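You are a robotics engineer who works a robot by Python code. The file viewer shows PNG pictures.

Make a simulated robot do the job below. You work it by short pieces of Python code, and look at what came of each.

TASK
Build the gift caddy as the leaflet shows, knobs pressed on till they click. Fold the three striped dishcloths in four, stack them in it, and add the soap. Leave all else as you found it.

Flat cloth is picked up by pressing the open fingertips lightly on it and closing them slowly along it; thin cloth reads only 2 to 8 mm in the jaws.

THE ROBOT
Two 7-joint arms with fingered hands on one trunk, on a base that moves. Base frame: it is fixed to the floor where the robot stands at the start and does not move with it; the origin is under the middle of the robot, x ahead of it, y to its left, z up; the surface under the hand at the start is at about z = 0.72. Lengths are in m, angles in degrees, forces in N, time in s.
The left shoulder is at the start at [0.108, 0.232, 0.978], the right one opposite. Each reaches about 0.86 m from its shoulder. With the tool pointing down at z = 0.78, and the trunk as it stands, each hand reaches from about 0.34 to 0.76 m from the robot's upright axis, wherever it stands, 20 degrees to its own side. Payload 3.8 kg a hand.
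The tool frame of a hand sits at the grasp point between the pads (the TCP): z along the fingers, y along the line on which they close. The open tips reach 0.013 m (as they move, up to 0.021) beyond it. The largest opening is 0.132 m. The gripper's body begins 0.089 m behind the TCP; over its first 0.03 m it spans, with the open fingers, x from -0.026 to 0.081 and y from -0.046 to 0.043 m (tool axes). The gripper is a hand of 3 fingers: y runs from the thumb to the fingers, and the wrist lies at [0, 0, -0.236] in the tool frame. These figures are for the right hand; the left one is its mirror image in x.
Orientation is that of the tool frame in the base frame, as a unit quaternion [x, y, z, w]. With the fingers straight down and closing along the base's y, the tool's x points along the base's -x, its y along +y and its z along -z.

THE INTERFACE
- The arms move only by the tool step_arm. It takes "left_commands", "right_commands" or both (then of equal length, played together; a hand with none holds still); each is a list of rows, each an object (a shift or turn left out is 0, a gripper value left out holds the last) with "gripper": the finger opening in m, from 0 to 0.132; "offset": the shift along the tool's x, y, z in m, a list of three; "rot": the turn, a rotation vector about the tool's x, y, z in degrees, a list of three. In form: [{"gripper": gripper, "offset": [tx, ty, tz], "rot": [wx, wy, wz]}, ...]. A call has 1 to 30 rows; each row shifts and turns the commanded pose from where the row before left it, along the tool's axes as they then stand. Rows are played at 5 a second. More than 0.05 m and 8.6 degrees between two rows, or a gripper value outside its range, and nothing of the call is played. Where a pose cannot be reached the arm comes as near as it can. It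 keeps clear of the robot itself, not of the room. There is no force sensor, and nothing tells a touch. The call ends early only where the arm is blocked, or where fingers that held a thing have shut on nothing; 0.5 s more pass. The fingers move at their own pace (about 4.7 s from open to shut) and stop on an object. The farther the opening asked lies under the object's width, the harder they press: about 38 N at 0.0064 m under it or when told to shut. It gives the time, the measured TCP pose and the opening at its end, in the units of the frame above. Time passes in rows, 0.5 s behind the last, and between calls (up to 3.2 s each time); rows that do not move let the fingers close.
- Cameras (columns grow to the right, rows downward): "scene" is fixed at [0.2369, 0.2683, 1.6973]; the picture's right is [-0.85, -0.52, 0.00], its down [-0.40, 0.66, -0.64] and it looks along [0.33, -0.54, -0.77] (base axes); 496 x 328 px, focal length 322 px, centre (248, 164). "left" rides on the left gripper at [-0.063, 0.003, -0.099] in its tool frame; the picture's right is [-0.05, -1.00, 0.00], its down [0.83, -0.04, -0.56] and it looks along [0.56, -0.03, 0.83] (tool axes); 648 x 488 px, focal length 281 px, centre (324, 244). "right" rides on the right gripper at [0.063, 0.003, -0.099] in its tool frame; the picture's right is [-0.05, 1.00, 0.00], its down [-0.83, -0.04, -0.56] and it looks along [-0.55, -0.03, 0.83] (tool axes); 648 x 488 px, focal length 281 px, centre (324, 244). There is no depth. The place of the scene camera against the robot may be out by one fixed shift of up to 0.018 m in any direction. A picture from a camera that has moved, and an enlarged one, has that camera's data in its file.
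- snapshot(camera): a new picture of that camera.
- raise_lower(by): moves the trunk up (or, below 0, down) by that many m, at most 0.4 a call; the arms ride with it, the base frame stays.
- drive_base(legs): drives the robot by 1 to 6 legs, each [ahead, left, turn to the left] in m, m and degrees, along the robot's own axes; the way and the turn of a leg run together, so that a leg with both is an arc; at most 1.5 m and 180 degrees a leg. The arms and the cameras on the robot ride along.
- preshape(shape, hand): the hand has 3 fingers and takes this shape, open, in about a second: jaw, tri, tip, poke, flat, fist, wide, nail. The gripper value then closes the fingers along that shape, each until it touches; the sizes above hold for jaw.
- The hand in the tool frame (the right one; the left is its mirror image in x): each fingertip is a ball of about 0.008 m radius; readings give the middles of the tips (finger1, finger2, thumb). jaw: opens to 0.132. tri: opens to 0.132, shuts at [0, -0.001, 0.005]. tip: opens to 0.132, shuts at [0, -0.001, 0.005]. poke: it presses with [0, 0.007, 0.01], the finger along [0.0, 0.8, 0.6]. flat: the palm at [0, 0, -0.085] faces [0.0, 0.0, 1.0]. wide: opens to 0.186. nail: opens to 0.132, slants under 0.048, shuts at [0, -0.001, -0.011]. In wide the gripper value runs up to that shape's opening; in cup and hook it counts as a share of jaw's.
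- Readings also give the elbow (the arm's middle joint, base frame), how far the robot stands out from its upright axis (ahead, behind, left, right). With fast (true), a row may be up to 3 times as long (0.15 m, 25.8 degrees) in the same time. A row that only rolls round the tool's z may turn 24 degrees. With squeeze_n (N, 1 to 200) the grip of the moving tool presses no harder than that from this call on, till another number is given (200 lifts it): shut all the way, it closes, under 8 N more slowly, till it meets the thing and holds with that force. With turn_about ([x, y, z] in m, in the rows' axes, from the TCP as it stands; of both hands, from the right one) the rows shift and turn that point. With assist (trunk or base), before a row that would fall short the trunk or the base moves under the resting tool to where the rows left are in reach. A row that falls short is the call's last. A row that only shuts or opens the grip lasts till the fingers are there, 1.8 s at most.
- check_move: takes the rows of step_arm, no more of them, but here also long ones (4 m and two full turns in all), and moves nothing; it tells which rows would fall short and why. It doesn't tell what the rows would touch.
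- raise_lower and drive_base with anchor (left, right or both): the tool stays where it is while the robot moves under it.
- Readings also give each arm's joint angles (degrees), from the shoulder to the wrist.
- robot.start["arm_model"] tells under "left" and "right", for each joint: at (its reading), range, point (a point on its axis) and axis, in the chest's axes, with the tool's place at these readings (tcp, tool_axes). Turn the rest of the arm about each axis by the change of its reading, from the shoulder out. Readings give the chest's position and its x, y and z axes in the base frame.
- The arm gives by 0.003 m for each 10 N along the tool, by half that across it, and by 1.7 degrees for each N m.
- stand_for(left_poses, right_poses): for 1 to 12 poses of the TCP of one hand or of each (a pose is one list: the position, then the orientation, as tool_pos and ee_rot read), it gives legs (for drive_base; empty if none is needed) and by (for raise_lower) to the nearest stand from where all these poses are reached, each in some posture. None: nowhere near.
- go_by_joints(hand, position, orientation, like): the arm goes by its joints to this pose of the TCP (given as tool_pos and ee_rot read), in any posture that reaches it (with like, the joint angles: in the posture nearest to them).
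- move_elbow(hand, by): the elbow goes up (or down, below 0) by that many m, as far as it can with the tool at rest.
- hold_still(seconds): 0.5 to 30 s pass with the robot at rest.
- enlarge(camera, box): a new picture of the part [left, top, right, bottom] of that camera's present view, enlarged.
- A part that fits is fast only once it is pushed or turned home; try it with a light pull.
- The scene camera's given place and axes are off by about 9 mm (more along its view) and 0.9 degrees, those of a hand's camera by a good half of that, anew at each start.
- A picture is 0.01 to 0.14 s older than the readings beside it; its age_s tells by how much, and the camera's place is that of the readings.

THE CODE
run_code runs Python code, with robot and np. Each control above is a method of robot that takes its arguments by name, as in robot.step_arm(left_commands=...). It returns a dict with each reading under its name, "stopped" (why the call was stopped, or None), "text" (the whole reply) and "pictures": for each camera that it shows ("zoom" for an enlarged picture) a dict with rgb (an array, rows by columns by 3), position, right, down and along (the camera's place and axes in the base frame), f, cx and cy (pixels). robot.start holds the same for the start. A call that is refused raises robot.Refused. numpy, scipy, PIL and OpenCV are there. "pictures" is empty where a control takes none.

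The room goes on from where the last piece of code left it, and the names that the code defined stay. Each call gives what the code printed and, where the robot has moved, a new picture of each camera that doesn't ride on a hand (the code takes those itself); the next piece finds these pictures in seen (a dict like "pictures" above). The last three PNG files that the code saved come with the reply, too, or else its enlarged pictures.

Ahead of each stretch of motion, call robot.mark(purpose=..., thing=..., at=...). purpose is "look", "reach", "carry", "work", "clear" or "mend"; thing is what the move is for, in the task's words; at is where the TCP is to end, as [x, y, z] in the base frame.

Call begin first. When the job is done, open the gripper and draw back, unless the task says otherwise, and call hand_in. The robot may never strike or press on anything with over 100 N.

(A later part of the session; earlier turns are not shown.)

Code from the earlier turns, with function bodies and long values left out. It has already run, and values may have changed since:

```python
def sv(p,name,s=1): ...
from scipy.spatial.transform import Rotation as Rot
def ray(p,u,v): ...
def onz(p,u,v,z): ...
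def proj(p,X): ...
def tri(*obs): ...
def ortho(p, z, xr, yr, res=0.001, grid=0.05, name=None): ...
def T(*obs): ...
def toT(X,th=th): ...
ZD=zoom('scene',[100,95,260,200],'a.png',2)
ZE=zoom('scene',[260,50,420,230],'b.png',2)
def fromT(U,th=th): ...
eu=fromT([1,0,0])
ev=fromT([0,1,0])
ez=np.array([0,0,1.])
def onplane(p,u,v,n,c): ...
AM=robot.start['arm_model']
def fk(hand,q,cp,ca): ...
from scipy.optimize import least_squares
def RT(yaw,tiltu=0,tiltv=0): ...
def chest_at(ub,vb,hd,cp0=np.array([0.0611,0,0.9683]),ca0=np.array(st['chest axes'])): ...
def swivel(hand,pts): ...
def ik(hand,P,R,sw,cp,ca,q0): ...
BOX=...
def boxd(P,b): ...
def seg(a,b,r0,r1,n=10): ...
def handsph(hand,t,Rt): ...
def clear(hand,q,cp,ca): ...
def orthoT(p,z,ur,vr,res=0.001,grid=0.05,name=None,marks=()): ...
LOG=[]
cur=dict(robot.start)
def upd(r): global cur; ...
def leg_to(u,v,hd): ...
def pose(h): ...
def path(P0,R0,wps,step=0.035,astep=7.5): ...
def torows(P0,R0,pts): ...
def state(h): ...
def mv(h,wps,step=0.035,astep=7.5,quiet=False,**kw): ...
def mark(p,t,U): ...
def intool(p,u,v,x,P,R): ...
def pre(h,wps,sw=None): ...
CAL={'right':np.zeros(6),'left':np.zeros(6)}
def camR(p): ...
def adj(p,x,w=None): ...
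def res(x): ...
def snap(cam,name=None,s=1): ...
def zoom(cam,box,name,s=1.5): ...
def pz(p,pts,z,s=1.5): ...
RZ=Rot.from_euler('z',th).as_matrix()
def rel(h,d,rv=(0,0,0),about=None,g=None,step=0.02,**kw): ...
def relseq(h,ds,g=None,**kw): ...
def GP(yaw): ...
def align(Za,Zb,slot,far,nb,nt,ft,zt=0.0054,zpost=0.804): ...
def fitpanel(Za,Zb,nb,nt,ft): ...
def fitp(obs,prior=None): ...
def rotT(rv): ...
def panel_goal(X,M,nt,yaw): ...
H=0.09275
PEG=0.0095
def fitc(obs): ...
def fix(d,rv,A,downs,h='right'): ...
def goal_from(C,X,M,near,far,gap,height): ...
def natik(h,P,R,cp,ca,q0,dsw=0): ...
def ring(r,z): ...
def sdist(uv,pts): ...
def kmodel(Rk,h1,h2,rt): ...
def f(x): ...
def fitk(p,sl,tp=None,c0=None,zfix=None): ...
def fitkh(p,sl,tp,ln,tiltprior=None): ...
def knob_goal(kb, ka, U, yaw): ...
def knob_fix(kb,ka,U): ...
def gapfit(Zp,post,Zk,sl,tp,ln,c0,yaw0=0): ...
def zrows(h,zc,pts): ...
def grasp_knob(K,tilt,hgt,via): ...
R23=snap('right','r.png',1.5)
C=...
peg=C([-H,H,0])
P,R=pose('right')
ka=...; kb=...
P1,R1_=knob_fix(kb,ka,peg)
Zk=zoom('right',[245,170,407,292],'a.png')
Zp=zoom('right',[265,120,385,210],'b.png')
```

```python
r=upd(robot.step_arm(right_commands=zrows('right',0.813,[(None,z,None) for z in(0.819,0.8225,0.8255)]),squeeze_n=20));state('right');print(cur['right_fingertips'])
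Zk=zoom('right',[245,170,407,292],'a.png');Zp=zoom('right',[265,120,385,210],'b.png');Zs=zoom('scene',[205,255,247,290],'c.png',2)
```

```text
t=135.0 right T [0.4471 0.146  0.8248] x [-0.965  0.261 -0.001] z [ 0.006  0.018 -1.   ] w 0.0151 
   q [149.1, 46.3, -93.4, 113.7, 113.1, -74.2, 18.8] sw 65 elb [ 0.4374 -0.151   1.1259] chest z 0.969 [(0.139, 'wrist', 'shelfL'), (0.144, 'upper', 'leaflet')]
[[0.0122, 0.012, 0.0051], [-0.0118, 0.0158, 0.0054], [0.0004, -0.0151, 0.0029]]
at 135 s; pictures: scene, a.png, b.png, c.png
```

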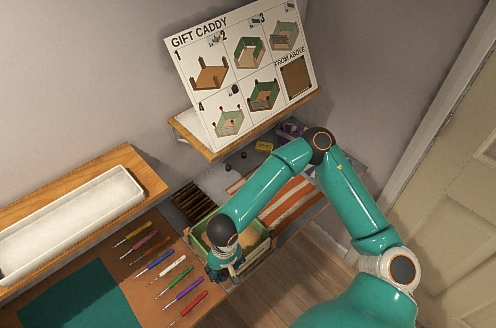

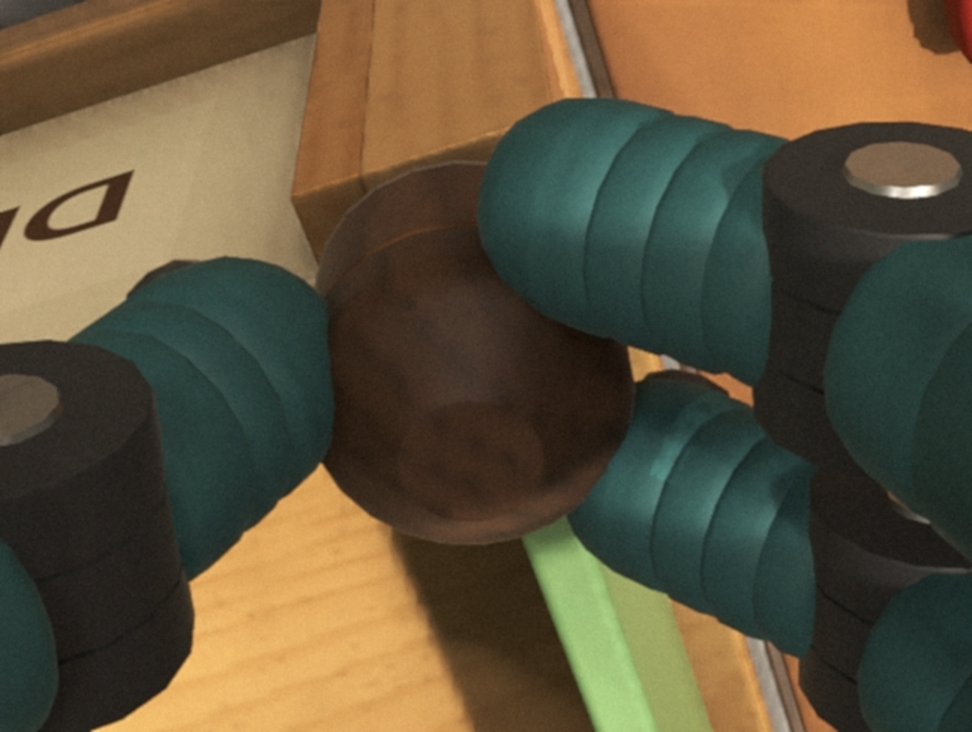

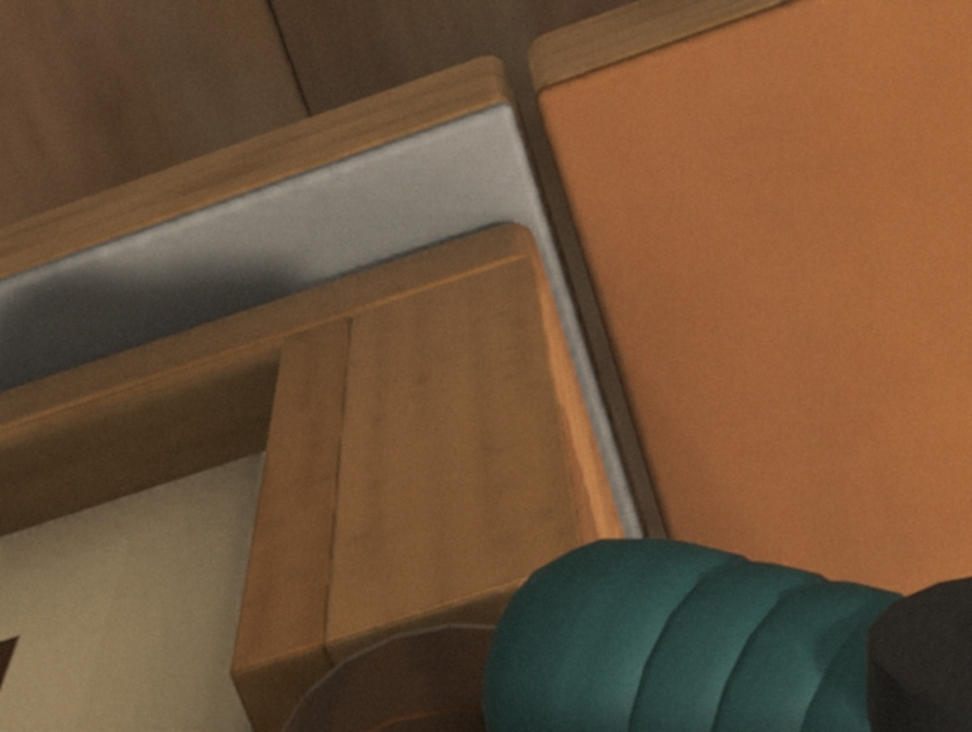

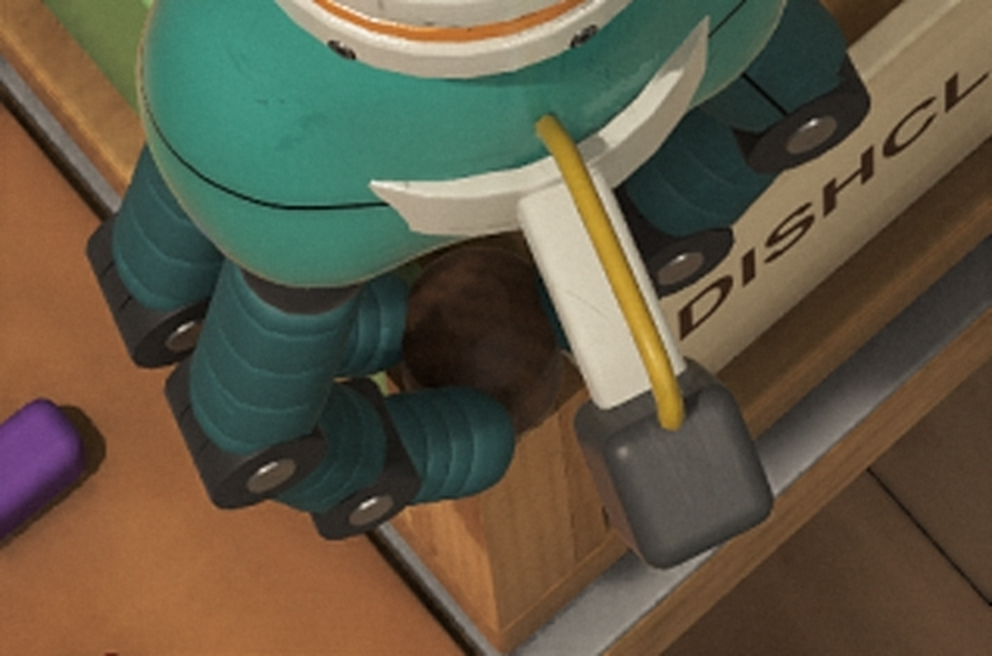

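```python
r=upd(robot.step_arm(right_commands=zrows('right',0.8255,[(None,z,g) for z,g in((0.830,None),(0.834,None),(0.829,None),(0.824,None),(0.820,None),(0.818,0.008),(0.815,0.008),(0.812,0.008),(0.8095,0.008),(0.8075,0.008),(0.8075,0.008))]),squeeze_n=60));state('right');print(cur['right_fingertips'])
Zk=zoom('right',[245,170,407,292],'a.png');Zp=zoom('right',[265,120,385,210],'b.png');Zs=zoom('scene',[205,255,247,290],'c.png',2)
```

```text
t=137.3 right T [0.4471 0.146  0.8188] x [-0.965  0.261 -0.005] z [ 0.012  0.024 -1.   ] w 0.0165 
   q [148.1, 46.1, -93.3, 114.2, 111.6, -73.7, 19.6] sw 65 elb [ 0.4404 -0.1502  1.121 ] chest z 0.9692 [(0.141, 'wrist', 'shelfL'), (0.143, 'upper', 'leaflet')]
[[0.0107, 0.0101, 0.0035], [-0.0118, 0.0158, 0.0054], [-0.0004, -0.014, 0.0027]]
at 137 s; pictures: scene, a.png, b.png, c.png
```

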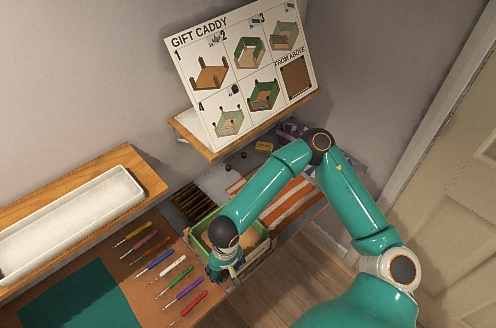

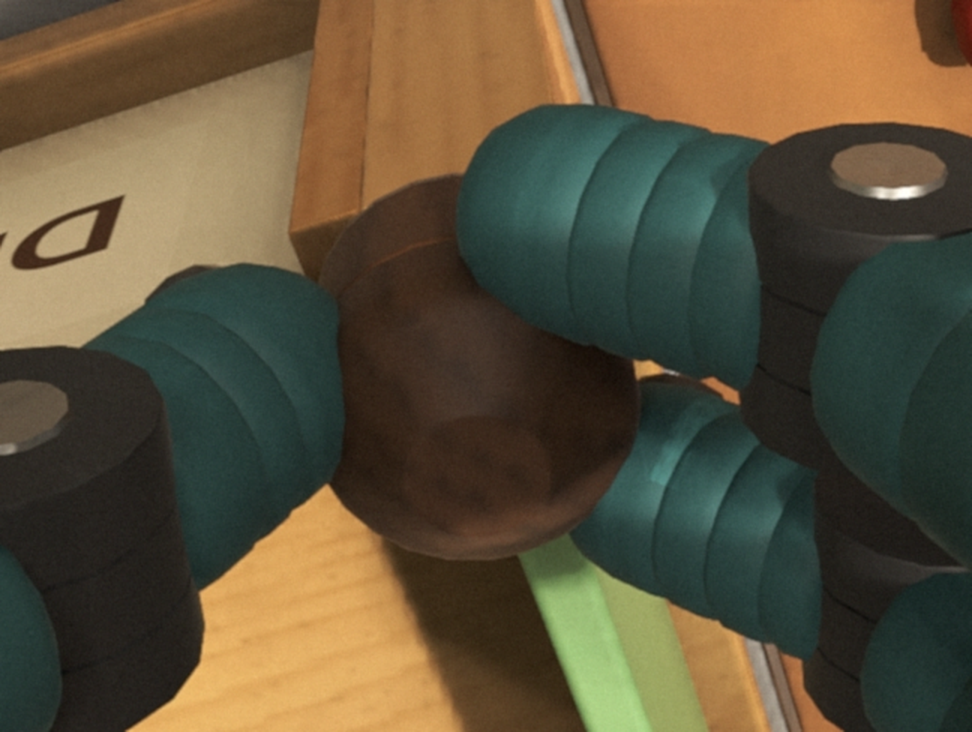

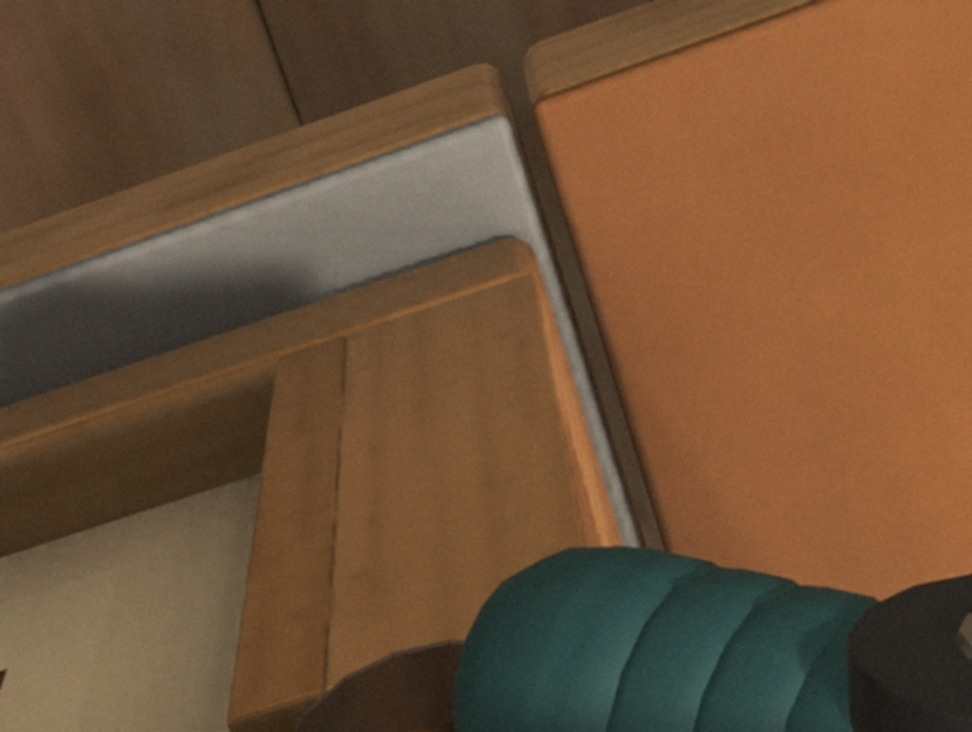

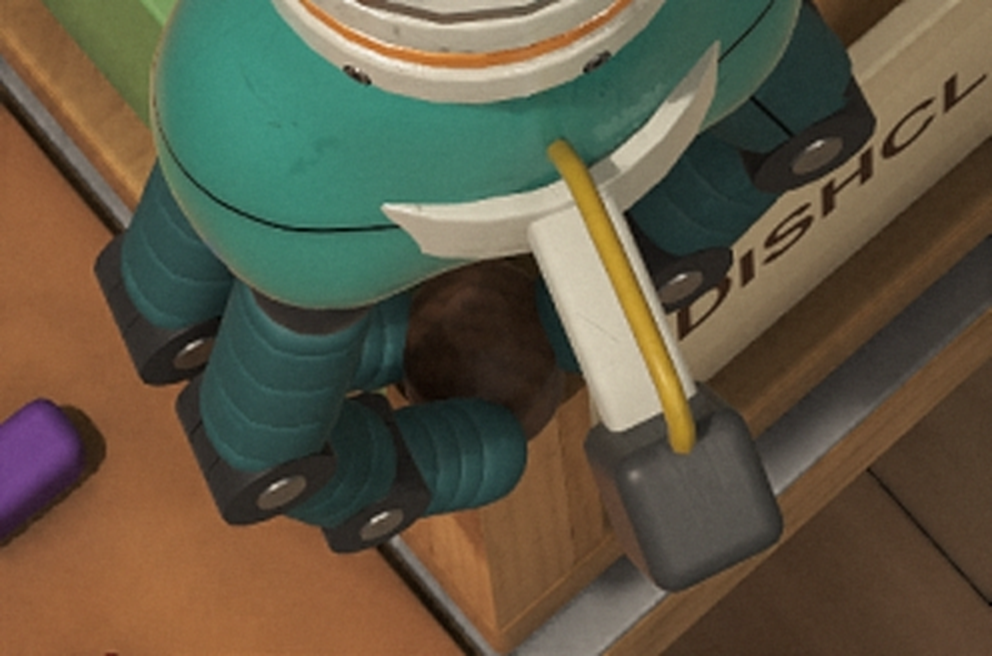

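```python
r=upd(robot.step_arm(right_commands=zrows('right',0.8075,[(None,0.814,None),(None,0.819,None)])))
Zs0=zoom('scene',[205,255,247,290],'a.png',2)
r=upd(robot.step_arm(right_commands=zrows('right',0.819,[(None,0.819,0.012),(None,0.822,0.012),(None,0.8255,0.012)]),squeeze_n=5));state('right');print(cur['right_fingertips'])
Zk=zoom('right',[245,170,407,292],'b.png');Zs=zoom('scene',[205,255,247,290],'c.png',2)
```

```text
t=139.2 right T [0.4476 0.1467 0.8251] x [-0.965  0.261  0.001] z [ 0.004  0.018 -1.   ] w 0.0137 
   q [148.4, 46.2, -92.5, 113.6, 112.7, -74.8, 19.1] sw 66 elb [ 0.4393 -0.1503  1.1221] chest z 0.9691 [(0.139, 'wrist', 'shelfL'), (0.143, 'upper', 'leaflet')]
[[0.0123, 0.011, 0.0035], [-0.0117, 0.0173, 0.0063], [0.0003, -0.0139, 0.0027]]
at 139 s; pictures: scene, a.png, b.png, c.png
```

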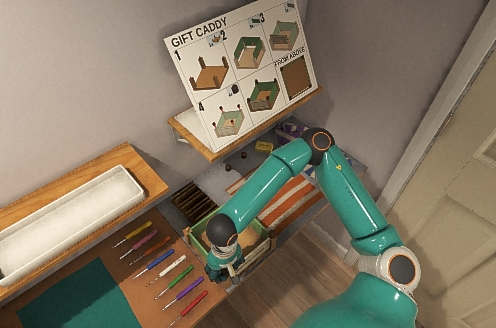

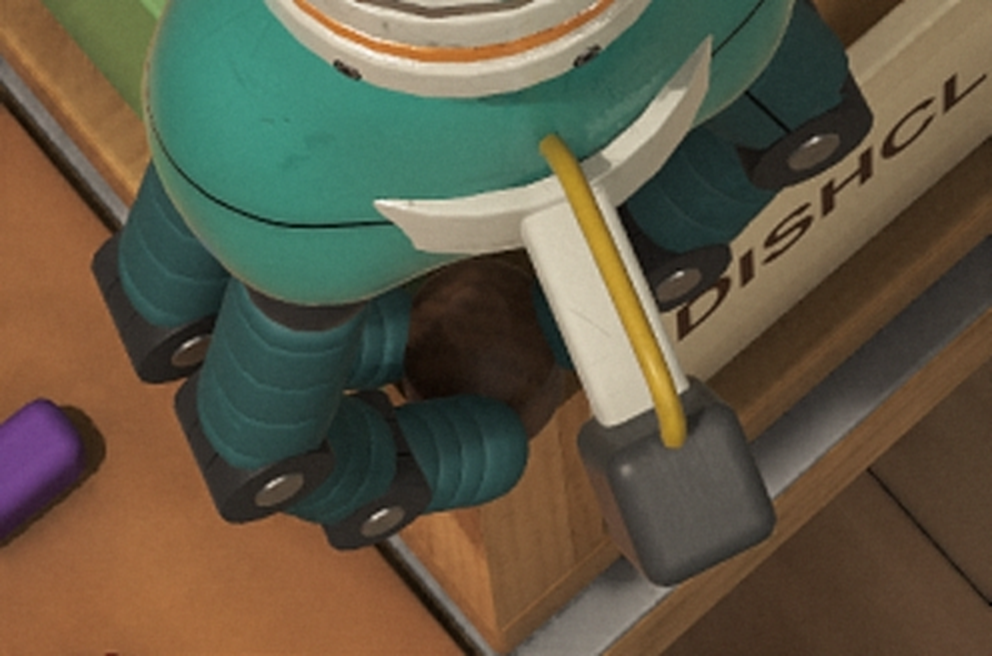

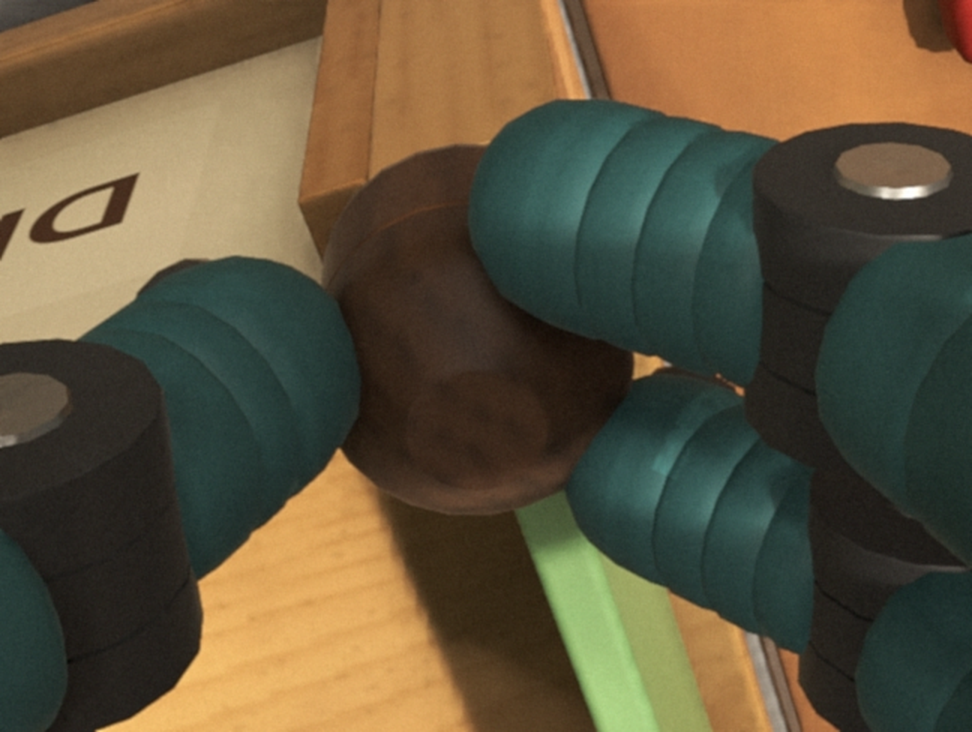

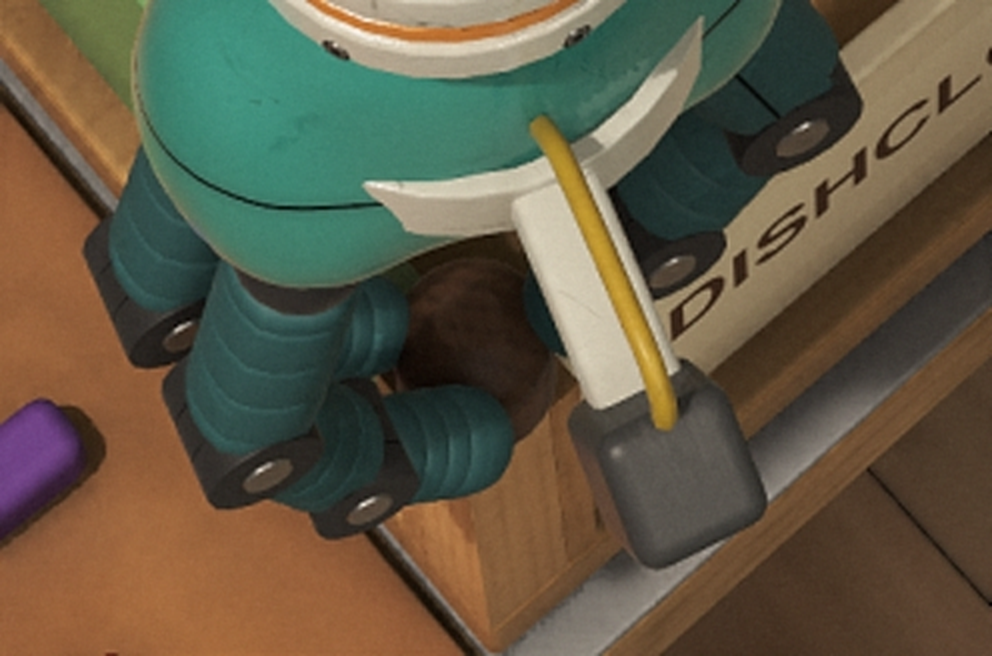

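```python
mark('clear','knob',[0.447,0.146,0.86])
P,R=pose('right')
r=upd(robot.step_arm(right_commands=[dict(gripper=0.036)],squeeze_n=20))
def nullv(h,q,cp,ca):
    t0,R0,_=fk(h,q,cp,ca);J=np.zeros((6,7))
    for i in range(7):
        d=np.array(q,float);d[i]+=0.01;t,Rt,_=fk(h,d,cp,ca);J[:,i]=np.r_[t-t0,Rot.from_matrix(Rt@R0.T).as_rotvec()*0.3]
    n=np.linalg.svd(J)[2][-1];return n*np.sign(n[2])
Q=np.array([l['right_joint angles'] for l in LOG]);N=np.array([nullv('right',l['right_joint angles'],l['chest position'],l['chest axes']) for l in LOG])
keep=[0]+[i for i in range(1,len(Q)) if np.abs(Q[i]-Q[i-1]).max()>3];Q=Q[keep];N=N[keep]
def f(x): 
    w=np.exp(np.r_[0,x[:6]]);return np.r_[(N*w*(Q-x[6:])).sum(1)/(N*N*w).sum(1),x[:6]*1.0,(x[6:]-Q.mean(0))*0.02]
s=least_squares(f,np.r_[np.zeros(6),Q.mean(0)]);WQ=np.exp(np.r_[0,s.x[:6]]);Q0=s.x[6:];print(WQ.round(2),Q0.round(0),s.fun[:len(Q)].round(1))
A=onplane(adj(ZD,CAL['scene']),416/2,157/2,eu,0.8325);print('shelfR',toT(A),toT(onz(adj(ZD,CAL['scene']),690/2,405/2,A[2])),toT(onz(adj(ZE,CAL['scene']),432/2,138/2,A[2])),toT(onplane(adj(ZD,CAL['scene']),692/2,424/2,ev,toT(A)[1])))
B=onplane(adj(ZD,CAL['scene']),167/2,290/2,eu,0.8325);print('shelfL',toT(B),toT(onz(adj(ZD,CAL['scene']),428/2,575/2,B[2])))
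```

```text
[ 1.    5.22  8.76 42.36  0.82  0.74  0.26] [ 167.  -28.  -88.  -69.  153. -129.  -53.] [-3.1  0.8  0.5  0.8  0.8  0.8  1.3  0.5  0.8  1.1  1.3 -0.2 -0.1  0.
  0.5  0.4  0.4 -0.4 -0.   0.4 -0.6 -0.3 -0.3 -1.5  0.1 -0.1 -0.6  0.4
 -1.3 -0.4  1.  -0.2 -1.9 -0.4 -0.4]
shelfR [0.8325 0.0367 1.0581] [0.6232 0.0348 1.0581] [ 0.6287 -0.4237  1.0581] [0.6205 0.0367 1.0496]
shelfL [0.8325 0.1669 1.0572] [0.6222 0.166  1.0572]
at 141 s; pictures: scene
```

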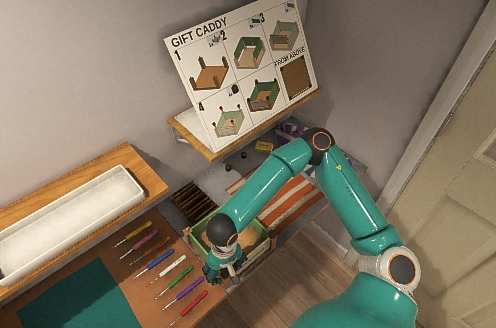

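```python
BOX['shelfR']=([0.622,-0.43,1.04],[0.84,0.036,1.058]);BOX['shelfL']=([0.622,0.162,1.04],[0.84,0.9,1.058]);BOX['leaflet']=([0.63,-0.41,1.05],[0.84,0.014,1.4])
MIR=np.array([1,1,1,1,-1,-1,-1.])
def natik(h,P,R,cp,ca,q0):
    rg=np.array(AM[h]['range']);q=np.array(q0,float)
    q00=Q0 if h=='right' else Q0*MIR+np.array([0,0,0,0,0,0,0])
    for it in range(25):
        t0,R0,_=fk(h,q,cp,ca);J=np.zeros((6,7))
        for i in range(7):
            d=q.copy();d[i]+=0.01;t,Rt,_=fk(h,d,cp,ca);J[:,i]=np.r_[t-t0,Rot.from_matrix(Rt@R0.T).as_rotvec()*0.3]/0.01
        e=np.r_[P-t0,Rot.from_matrix(R@R0.T).as_rotvec()*0.3];n=np.linalg.svd(J)[2][-1]
        dq=J.T@np.linalg.solve(J@J.T+1e-9*np.eye(6),e);dq+=-n*0.7*((n*WQ*(q+dq-q00)).sum()/(n*n*WQ).sum())
        m=np.abs(dq).max();q=np.clip(q+dq*min(1,15/m),rg[:,0],rg[:,1])
        if m<0.1:break
    return q,np.linalg.norm(e)*100
def pre(h,wps,cpa=None,q=None,start=None,verbose=True):
    cp,ca=cpa if cpa else (cur['chest position'],cur['chest axes']);q=np.array(cur[h+'_joint angles']) if q is None else q
    P0,R0=pose(h) if start is None else start;worst={}
    for P,R,g in path(P0,R0,[(fromT(w[0]),)+tuple(w[1:3]) for w in wps],0.03,12):
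        q,e=natik(h,P,R,cp,ca,q)
        if e>0.15 and verbose: print('  ik',toT(P),round(e,2),q.round(0))
        for c in clear(h,q,cp,ca)[:3]:
            if c[0]<worst.get(c[1:],(9,))[0]: worst[c[1:]]=(c[0],toT(P).round(3).tolist())
    w=sorted(worst.items(),key=lambda a:a[1][0])[:3]
    if verbose: print('worst',w,'end q',q.round(0))
    return w,q
mark('reach','knob',[0.785,-0.145,0.742])
W=[([0.447,0.146,0.86],None,0.036,0.025),([0.50,0.02,0.875],RT(172,12),0.036),([0.57,-0.12,0.845],RT(180,24),0.036),([0.64,-0.143,0.79],RT(180,26),0.036),([0.735,-0.143,0.762],RT(180,22),0.036)]
pre('right',W+[([0.784,-0.145,0.742],RT(180,13),0.036)])
r=mv('right',W,step=0.04)
R21=snap('right','r.png',1.5);Zk=zoom('right',[245,170,407,292],'a.png')
```

```text
ik [0.4473 0.1463 0.8428] 8.17 [ 108.   25.  -37.  111.   87. -115.   28.]
  ik [0.447 0.146 0.86 ] 7.67 [ 111.   26.  -38.  110.   90. -115.   29.]
  ik [0.4576 0.1208 0.863 ] 9.31 [ 110.   29.  -35.  113.   89. -115.   25.]
  ik [0.4682 0.0956 0.866 ] 10.63 [ 108.   32.  -32.  116.   89. -115.   22.]
  ik [0.4788 0.0704 0.869 ] 11.64 [ 107.   36.  -30.  118.   88. -115.   17.]
  ik [0.4894 0.0452 0.872 ] 12.29 [ 105.   39.  -27.  120.   87. -115.   12.]
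  ik [0.5   0.02  0.875] 12.55 [ 103.   43.  -24.  122.   85. -115.    7.]
  ik [ 0.5117 -0.0033  0.87  ] 12.29 [ 100.   46.  -22.  123.   82. -115.    0.]
  ik [ 0.5233 -0.0267  0.865 ] 11.48 [  96.   49.  -20.  125.   79. -115.   -7.]
  ik [ 0.535 -0.05   0.86 ] 10.07 [  92.   52.  -17.  125.   76. -115.  -14.]
  ik [ 0.5467 -0.0733  0.855 ] 8.01 [  88.   56.  -15.  126.   72. -115.  -21.]
  ik [ 0.5583 -0.0967  0.85  ] 5.36 [  84.   59.  -12.  125.   70. -115.  -28.]
  ik [ 0.57  -0.12   0.845] 2.24 [  79.   62.   -9.  125.   67. -115.  -34.]
worst [(('fore', 'shelfR'), (0.015, [0.76, -0.144, 0.752])), (('wrist', 'shelfR'), (0.016, [0.711, -0.143, 0.769])), (('fore', 'leaflet'), (0.026, [0.76, -0.144, 0.752]))] end q [124.  57. -94.  55. 100. -70. -66.]
t=144.3 right T [ 0.735  -0.1434  0.7612] x [-0.927 -0.004 -0.375] z [ 0.375  0.003 -0.927] w 0.037 
   q [130.9, 72.4, -102.0, 86.0, 90.5, -58.6, -46.2] sw 69 elb [ 0.3993 -0.2996  1.0469] chest z 0.9683 [(0.018, 'fore', 'shelfR'), (0.021, 'wrist', 'shelfR')]
at 144 s; pictures: scene, r.png, a.png
```

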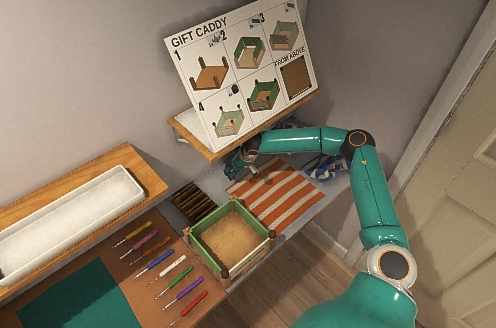

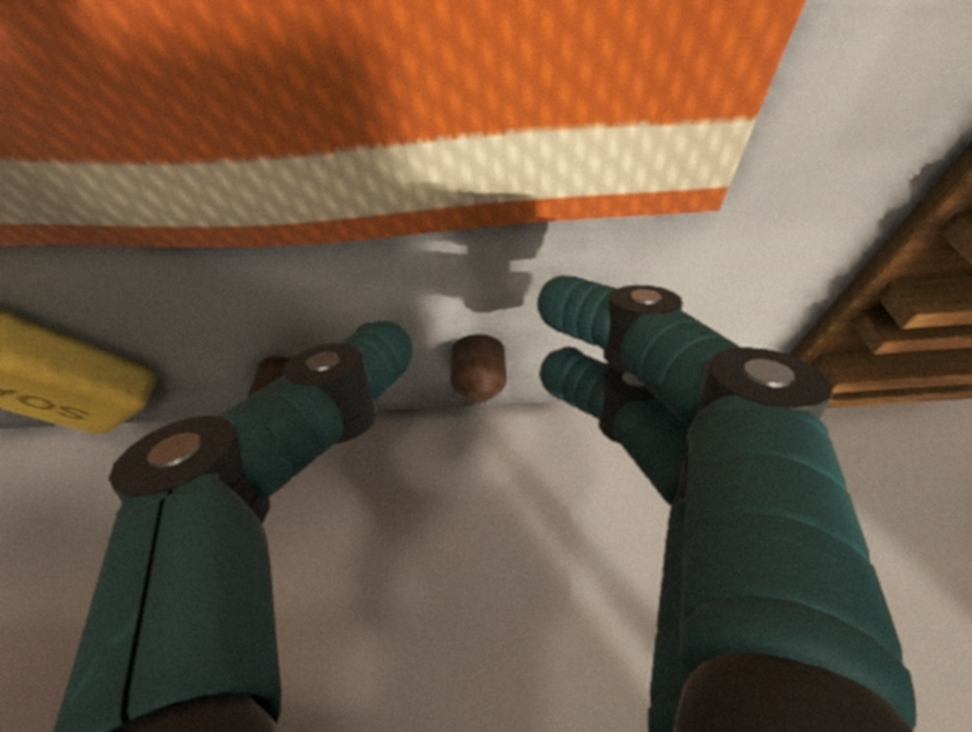

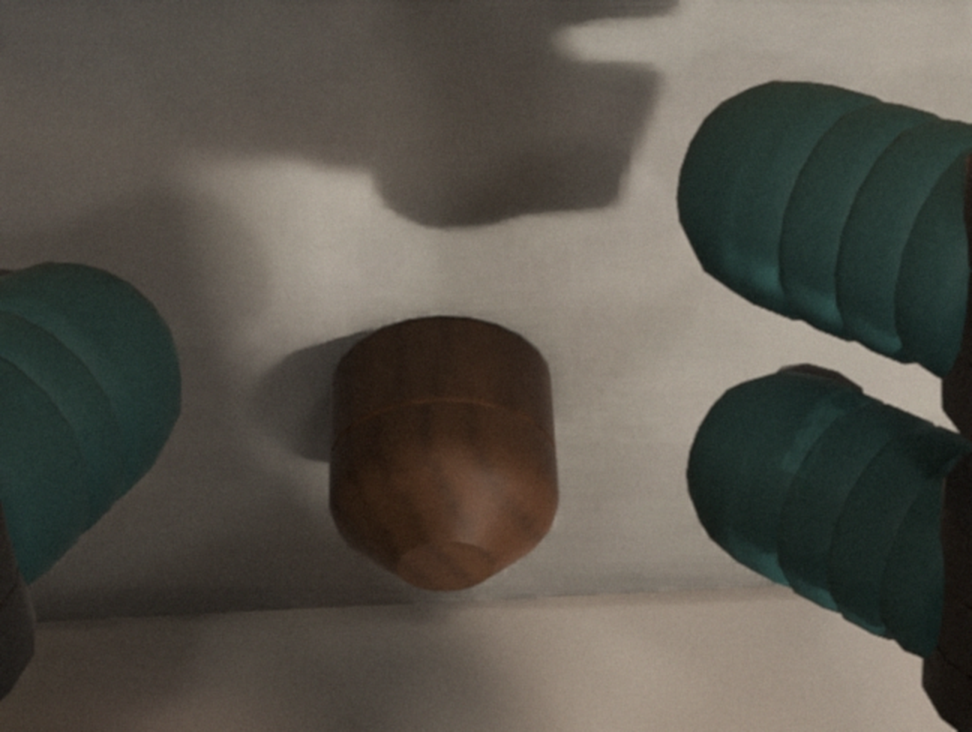

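```python
def pre(h,wps,sws=None,cpa=None,q=None,start=None):
    cp,ca=cpa if cpa else (cur['chest position'],cur['chest axes']);q0=np.array(cur[h+'_joint angles']) if q is None else q
    sw0=swivel(h,fk(h,q0,cp,ca)[2])
    for sw in (sws or (sw0-7,sw0+7)):
        q=q0.copy();P0,R0=pose(h) if start is None else start;worst={};bad=0
        for P,R,g in path(P0,R0,[(fromT(w[0]),)+tuple(w[1:3]) for w in wps],0.04,15):
            q,e,es=ik(h,P,R,sw,cp,ca,q);bad=max(bad,e)
            for c in clear(h,q,cp,ca)[:3]:
                if c[0]<worst.get(c[1:],(9,))[0]: worst[c[1:]]=(c[0],toT(P).round(3).tolist())
        print('sw %.0f'%sw,'ikerr %.2f'%bad,sorted(worst.items(),key=lambda a:a[1][0])[:2],'end q',q.round(0))
K1=fitk(Zk,[(442,315),(390,323),(348,348),(333,385),(329,490),(345,540),(400,578),(445,591),(490,577),(545,535),(559,490),(551,380),(530,342),(490,322)],[(397,565),(445,542),(495,562)],[0.785,-0.143,0.725],0.7246)
R=RT(180,13);U=toT(fromT(K1+[0,0,0.0118])-R@np.array([0,0.0015,0.005]))
W=[([U[0]-0.025,U[1],0.749],RT(180,17),0.036,0.02),(U,R,0.034,0.012),(U,R,0.024),(U,R,0.016)]
pre('right',W)
```

```text
knob [ 0.7833 -0.1454  0.724 ] rms 1.5
sw 62 ikerr 0.00 [(('fore', 'shelfR'), (0.01, [0.757, -0.147, 0.749])), (('fore', 'leaflet'), (0.022, [0.757, -0.147, 0.749]))] end q [ 130.   57. -107.   55.  110.  -64.  -67.]
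sw 76 ikerr 0.00 [(('fore', 'shelfR'), (0.02, [0.757, -0.147, 0.749])), (('wrist', 'shelfR'), (0.027, [0.757, -0.147, 0.749]))] end q [122.  58. -90.  55.  97. -71. -65.]
at 144 s; pictures: none, as the robot has not moved
```

```python
r=mv('right',W,squeeze_n=20);print(cur['right_fingertips'])
Zk=zoom('right',[245,170,407,292],'a.png')
```

```text
t=147.6 right T [ 0.782  -0.1473  0.7414] x [-0.974  0.004 -0.225] z [ 0.225 -0.001 -0.974] w 0.0176 
   q [125.7, 57.7, -97.7, 55.6, 102.7, -68.1, -65.4] sw 69 elb [ 0.4465 -0.2358  1.0139] chest z 0.9684 [(0.015, 'fore', 'shelfR'), (0.026, 'fore', 'leaflet')]
[[0.0116, 0.0118, 0.0032], [-0.0123, 0.0154, 0.0037], [-0.0003, -0.0149, 0.003]]
at 148 s; pictures: scene, a.png
```

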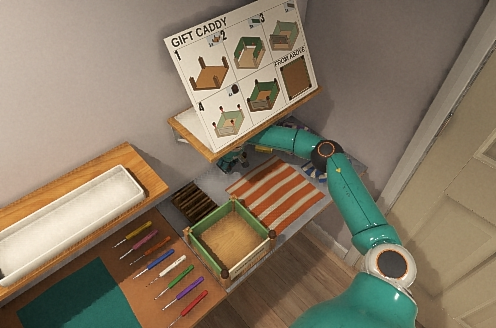

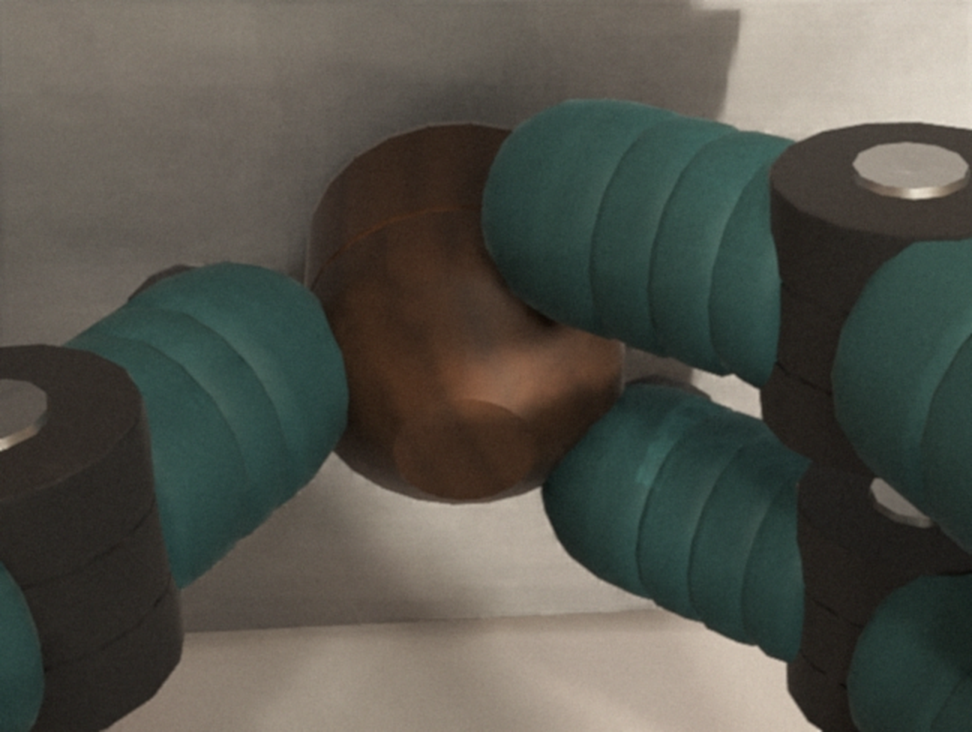

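```python
P,R=pose('right')
kb,ka=fitkh(Zk,[(460,124),(400,135),(350,165),(318,205),(305,270),(345,462),(400,492),(465,503),(530,491),(624,365),(505,129)],[(396,450),(418,413),(465,399),(512,412),(534,445)],[(345,243),(395,218),(460,208)],R.T@ez)
Rh=RT(180,15);U1=toT(fromT([0.632,-0.0385,0.8135+0.008])-Rh@kb)
mark('carry','knob',U1-[0,0,0.018])
W=[([0.772,-0.147,0.751],RT(180,17),None,0.012),([0.72,-0.14,0.757],RT(180,21),None),([0.65,-0.13,0.775],RT(180,24),None),([0.60,-0.11,0.83],RT(180,20),None),([0.61,-0.06,0.845],RT(180,16),None),(U1,Rh,None)]
pre('right',W,sws=(66,76))
```

```text
bottom in tool [0.0026 0.0015 0.0181] axis [-0.188  0.011 -0.982] rms 1.8 world [ 0.7836 -0.1458  0.7232] [-0.038  0.01   0.999]
sw 66 ikerr 0.00 [(('wrist', 'shelfR'), (0.006, [0.63, -0.04, 0.84])), (('fore', 'shelfR'), (0.009, [0.772, -0.147, 0.751]))] end q [ 150.   70. -107.  104.  100.  -70.  -29.]
sw 76 ikerr 0.00 [(('wrist', 'shelfR'), (0.006, [0.63, -0.04, 0.84])), (('fore', 'shelfR'), (0.018, [0.772, -0.147, 0.751]))] end q [138.  71. -91. 104.  95. -79. -27.]
at 148 s; pictures: none, as the robot has not moved
```

```python
r=mv('right',W,step=0.035);print(cur['right_fingertips'])
R23=snap('right','r.png',1.5);Zk=zoom('right',[245,170,407,292],'a.png');Zp=zoom('right',[265,120,385,210],'b.png')
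```

```text
t=150.7 right T [ 0.6305 -0.0393  0.84  ] x [-0.966  0.001 -0.258] z [ 0.258  0.001 -0.966] w 0.0148 
   q [144.3, 70.5, -99.5, 103.6, 97.8, -74.6, -28.0] sw 71 elb [ 0.3947 -0.2799  1.099 ] chest z 0.9676 [(0.005, 'wrist', 'shelfR'), (0.017, 'wrist', 'leaflet')]
[[0.012, 0.0138, 0.0048], [-0.0111, 0.0152, 0.0052], [-0.0002, -0.0169, 0.0042]]
at 151 s; pictures: scene, r.png, a.png, b.png
```

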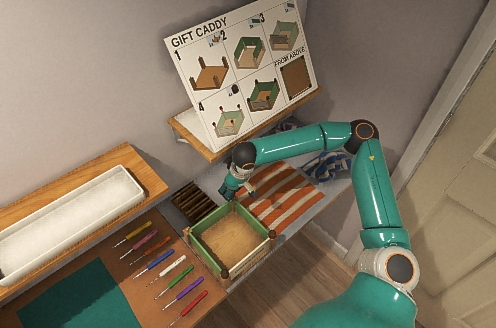

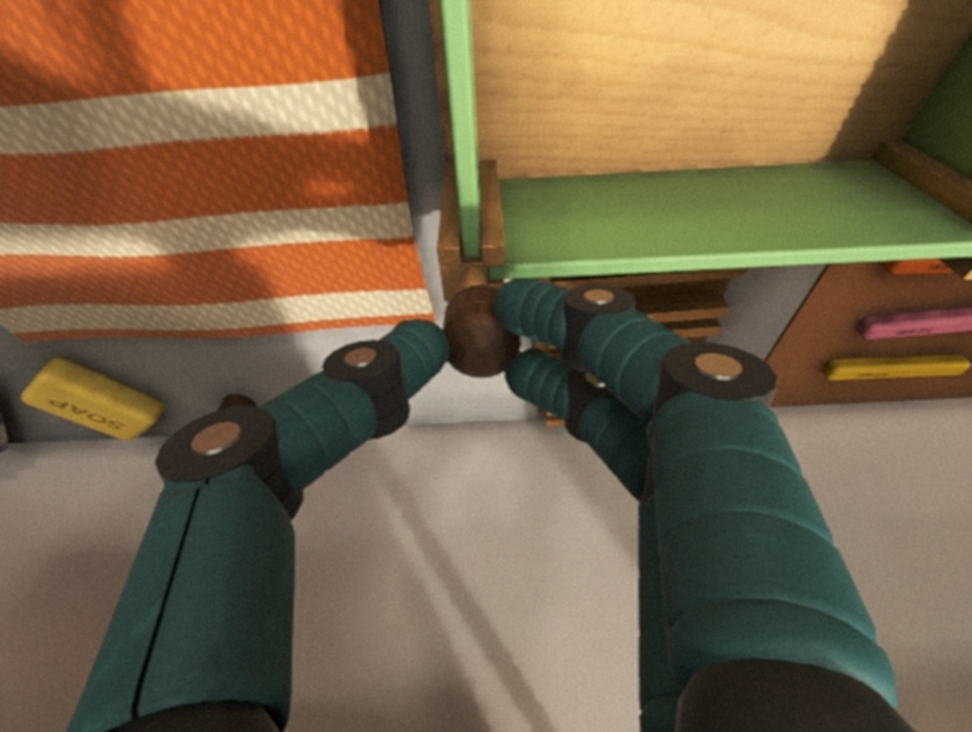

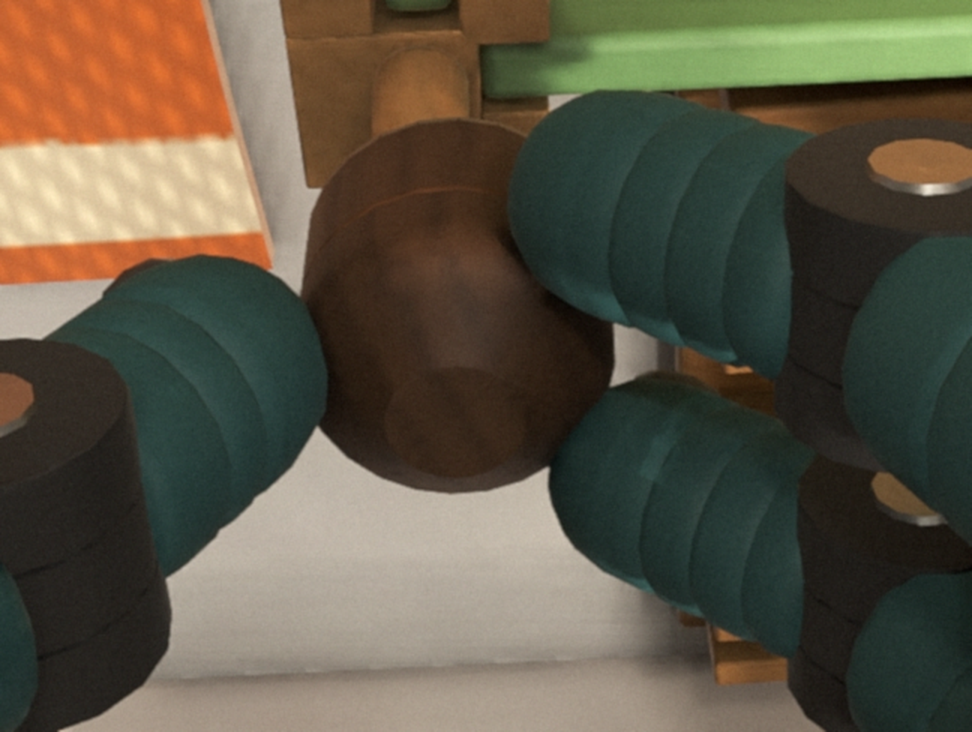

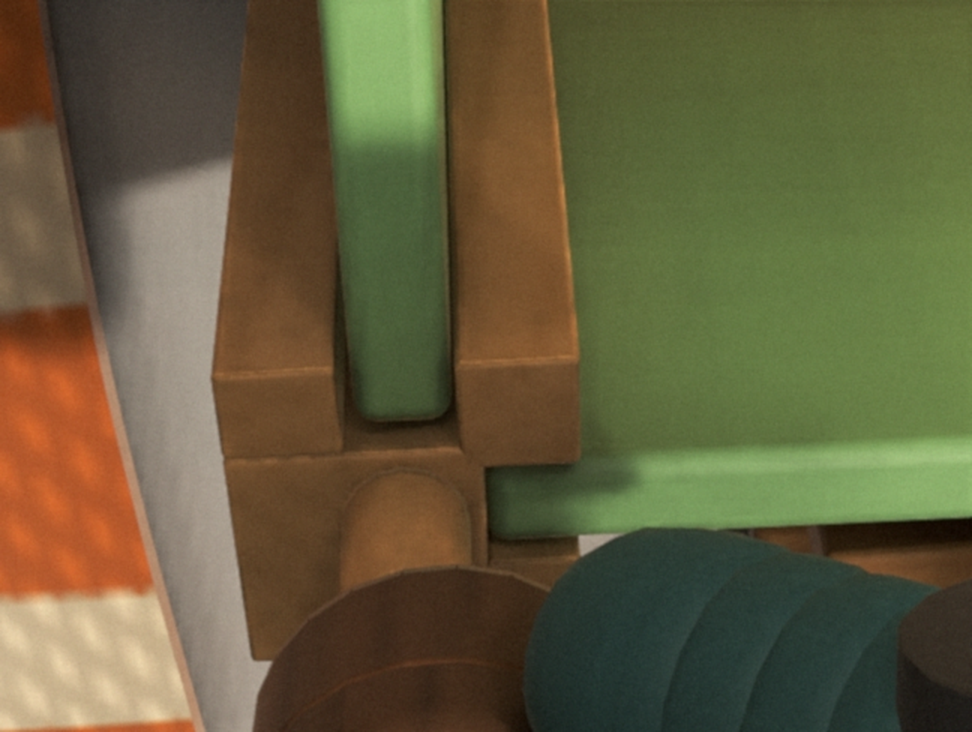

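```python
C=fitc([(Zp,(213,377),[H-.011,-H-.011,0]),(Zp,(333,370),[H-.011,-H-.0037,0]),(Zp,(458,366),[H-.011,-H+.0037,0]),(Zp,(579,359),[H-.011,-H+.011,0]),(Zp,(580,461),[H-.0037,-H+.011,0]),(Zp,(224,459),[H-.0051,-H-.011,0]),(Zp,(252,660),[H+.011,-H-.011,0]),(R23,(495,161),[H-.011,-H+.011,-0.0665],1),(R23,(875,157),[H-.011,H-.011,-0.0665],2)])
peg=C([H,-H,0]);print('post top centre',peg)
P,R=pose('right')
kb,ka=fitkh(Zk,[(450,118),(395,130),(345,160),(314,205),(302,280),(335,445),(390,481),(455,492),(520,481),(600,395),(614,350),(510,127)],[(385,420),(410,381),(455,367),(503,381),(526,415)],[(345,220),(395,196),(455,187)],ka)
```

```text
caddy [0.539  0.0542 0.8023] [-0.4  -0.25 -1.27] res [ 0.6 -2.   1.8  0.2 -0.4 -0.7 -0.2  1.4 -1.7  2.1  0.5 -0.9 -0.9  0.6
  1.   0.1  0.8 -5.6 -1.7 -1.1]
post top centre [ 0.6296 -0.0406  0.8033]
bottom in tool [0.0019 0.001  0.0196] axis [-0.08   0.008 -0.997] rms 2.0 world [ 0.6337 -0.0383  0.8206] [-0.18   0.007  0.984]
at 151 s; pictures: none, as the robot has not moved
```

```python
R1_=RT(180,12.5);P1=fromT(peg+[0,0,PEG+0.0005])-R1_@kb
mark('work','knob',toT(P1)-[0,0,0.01])
r=mv('right',[(toT(P1)+[0,0,0.004],RT(180,13.5),None),(toT(P1),R1_,None)])
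Zk=zoom('right',[245,170,407,292],'a.png');Zp=zoom('right',[265,120,385,210],'b.png');Zs=zoom('scene',[205,135,288,215],'c.png',2)
```

```text
t=151.6 right T [ 0.627  -0.042   0.8315] x [-0.976 -0.    -0.217] z [ 0.217 -0.001 -0.976] w 0.0148 
   q [143.3, 70.2, -99.4, 102.5, 99.4, -75.3, -29.4] sw 71 elb [ 0.3967 -0.2794  1.095 ] chest z 0.9676 [(0.004, 'wrist', 'shelfR'), (0.012, 'wrist', 'leaflet')]
at 152 s; pictures: scene, a.png, b.png, c.png
```

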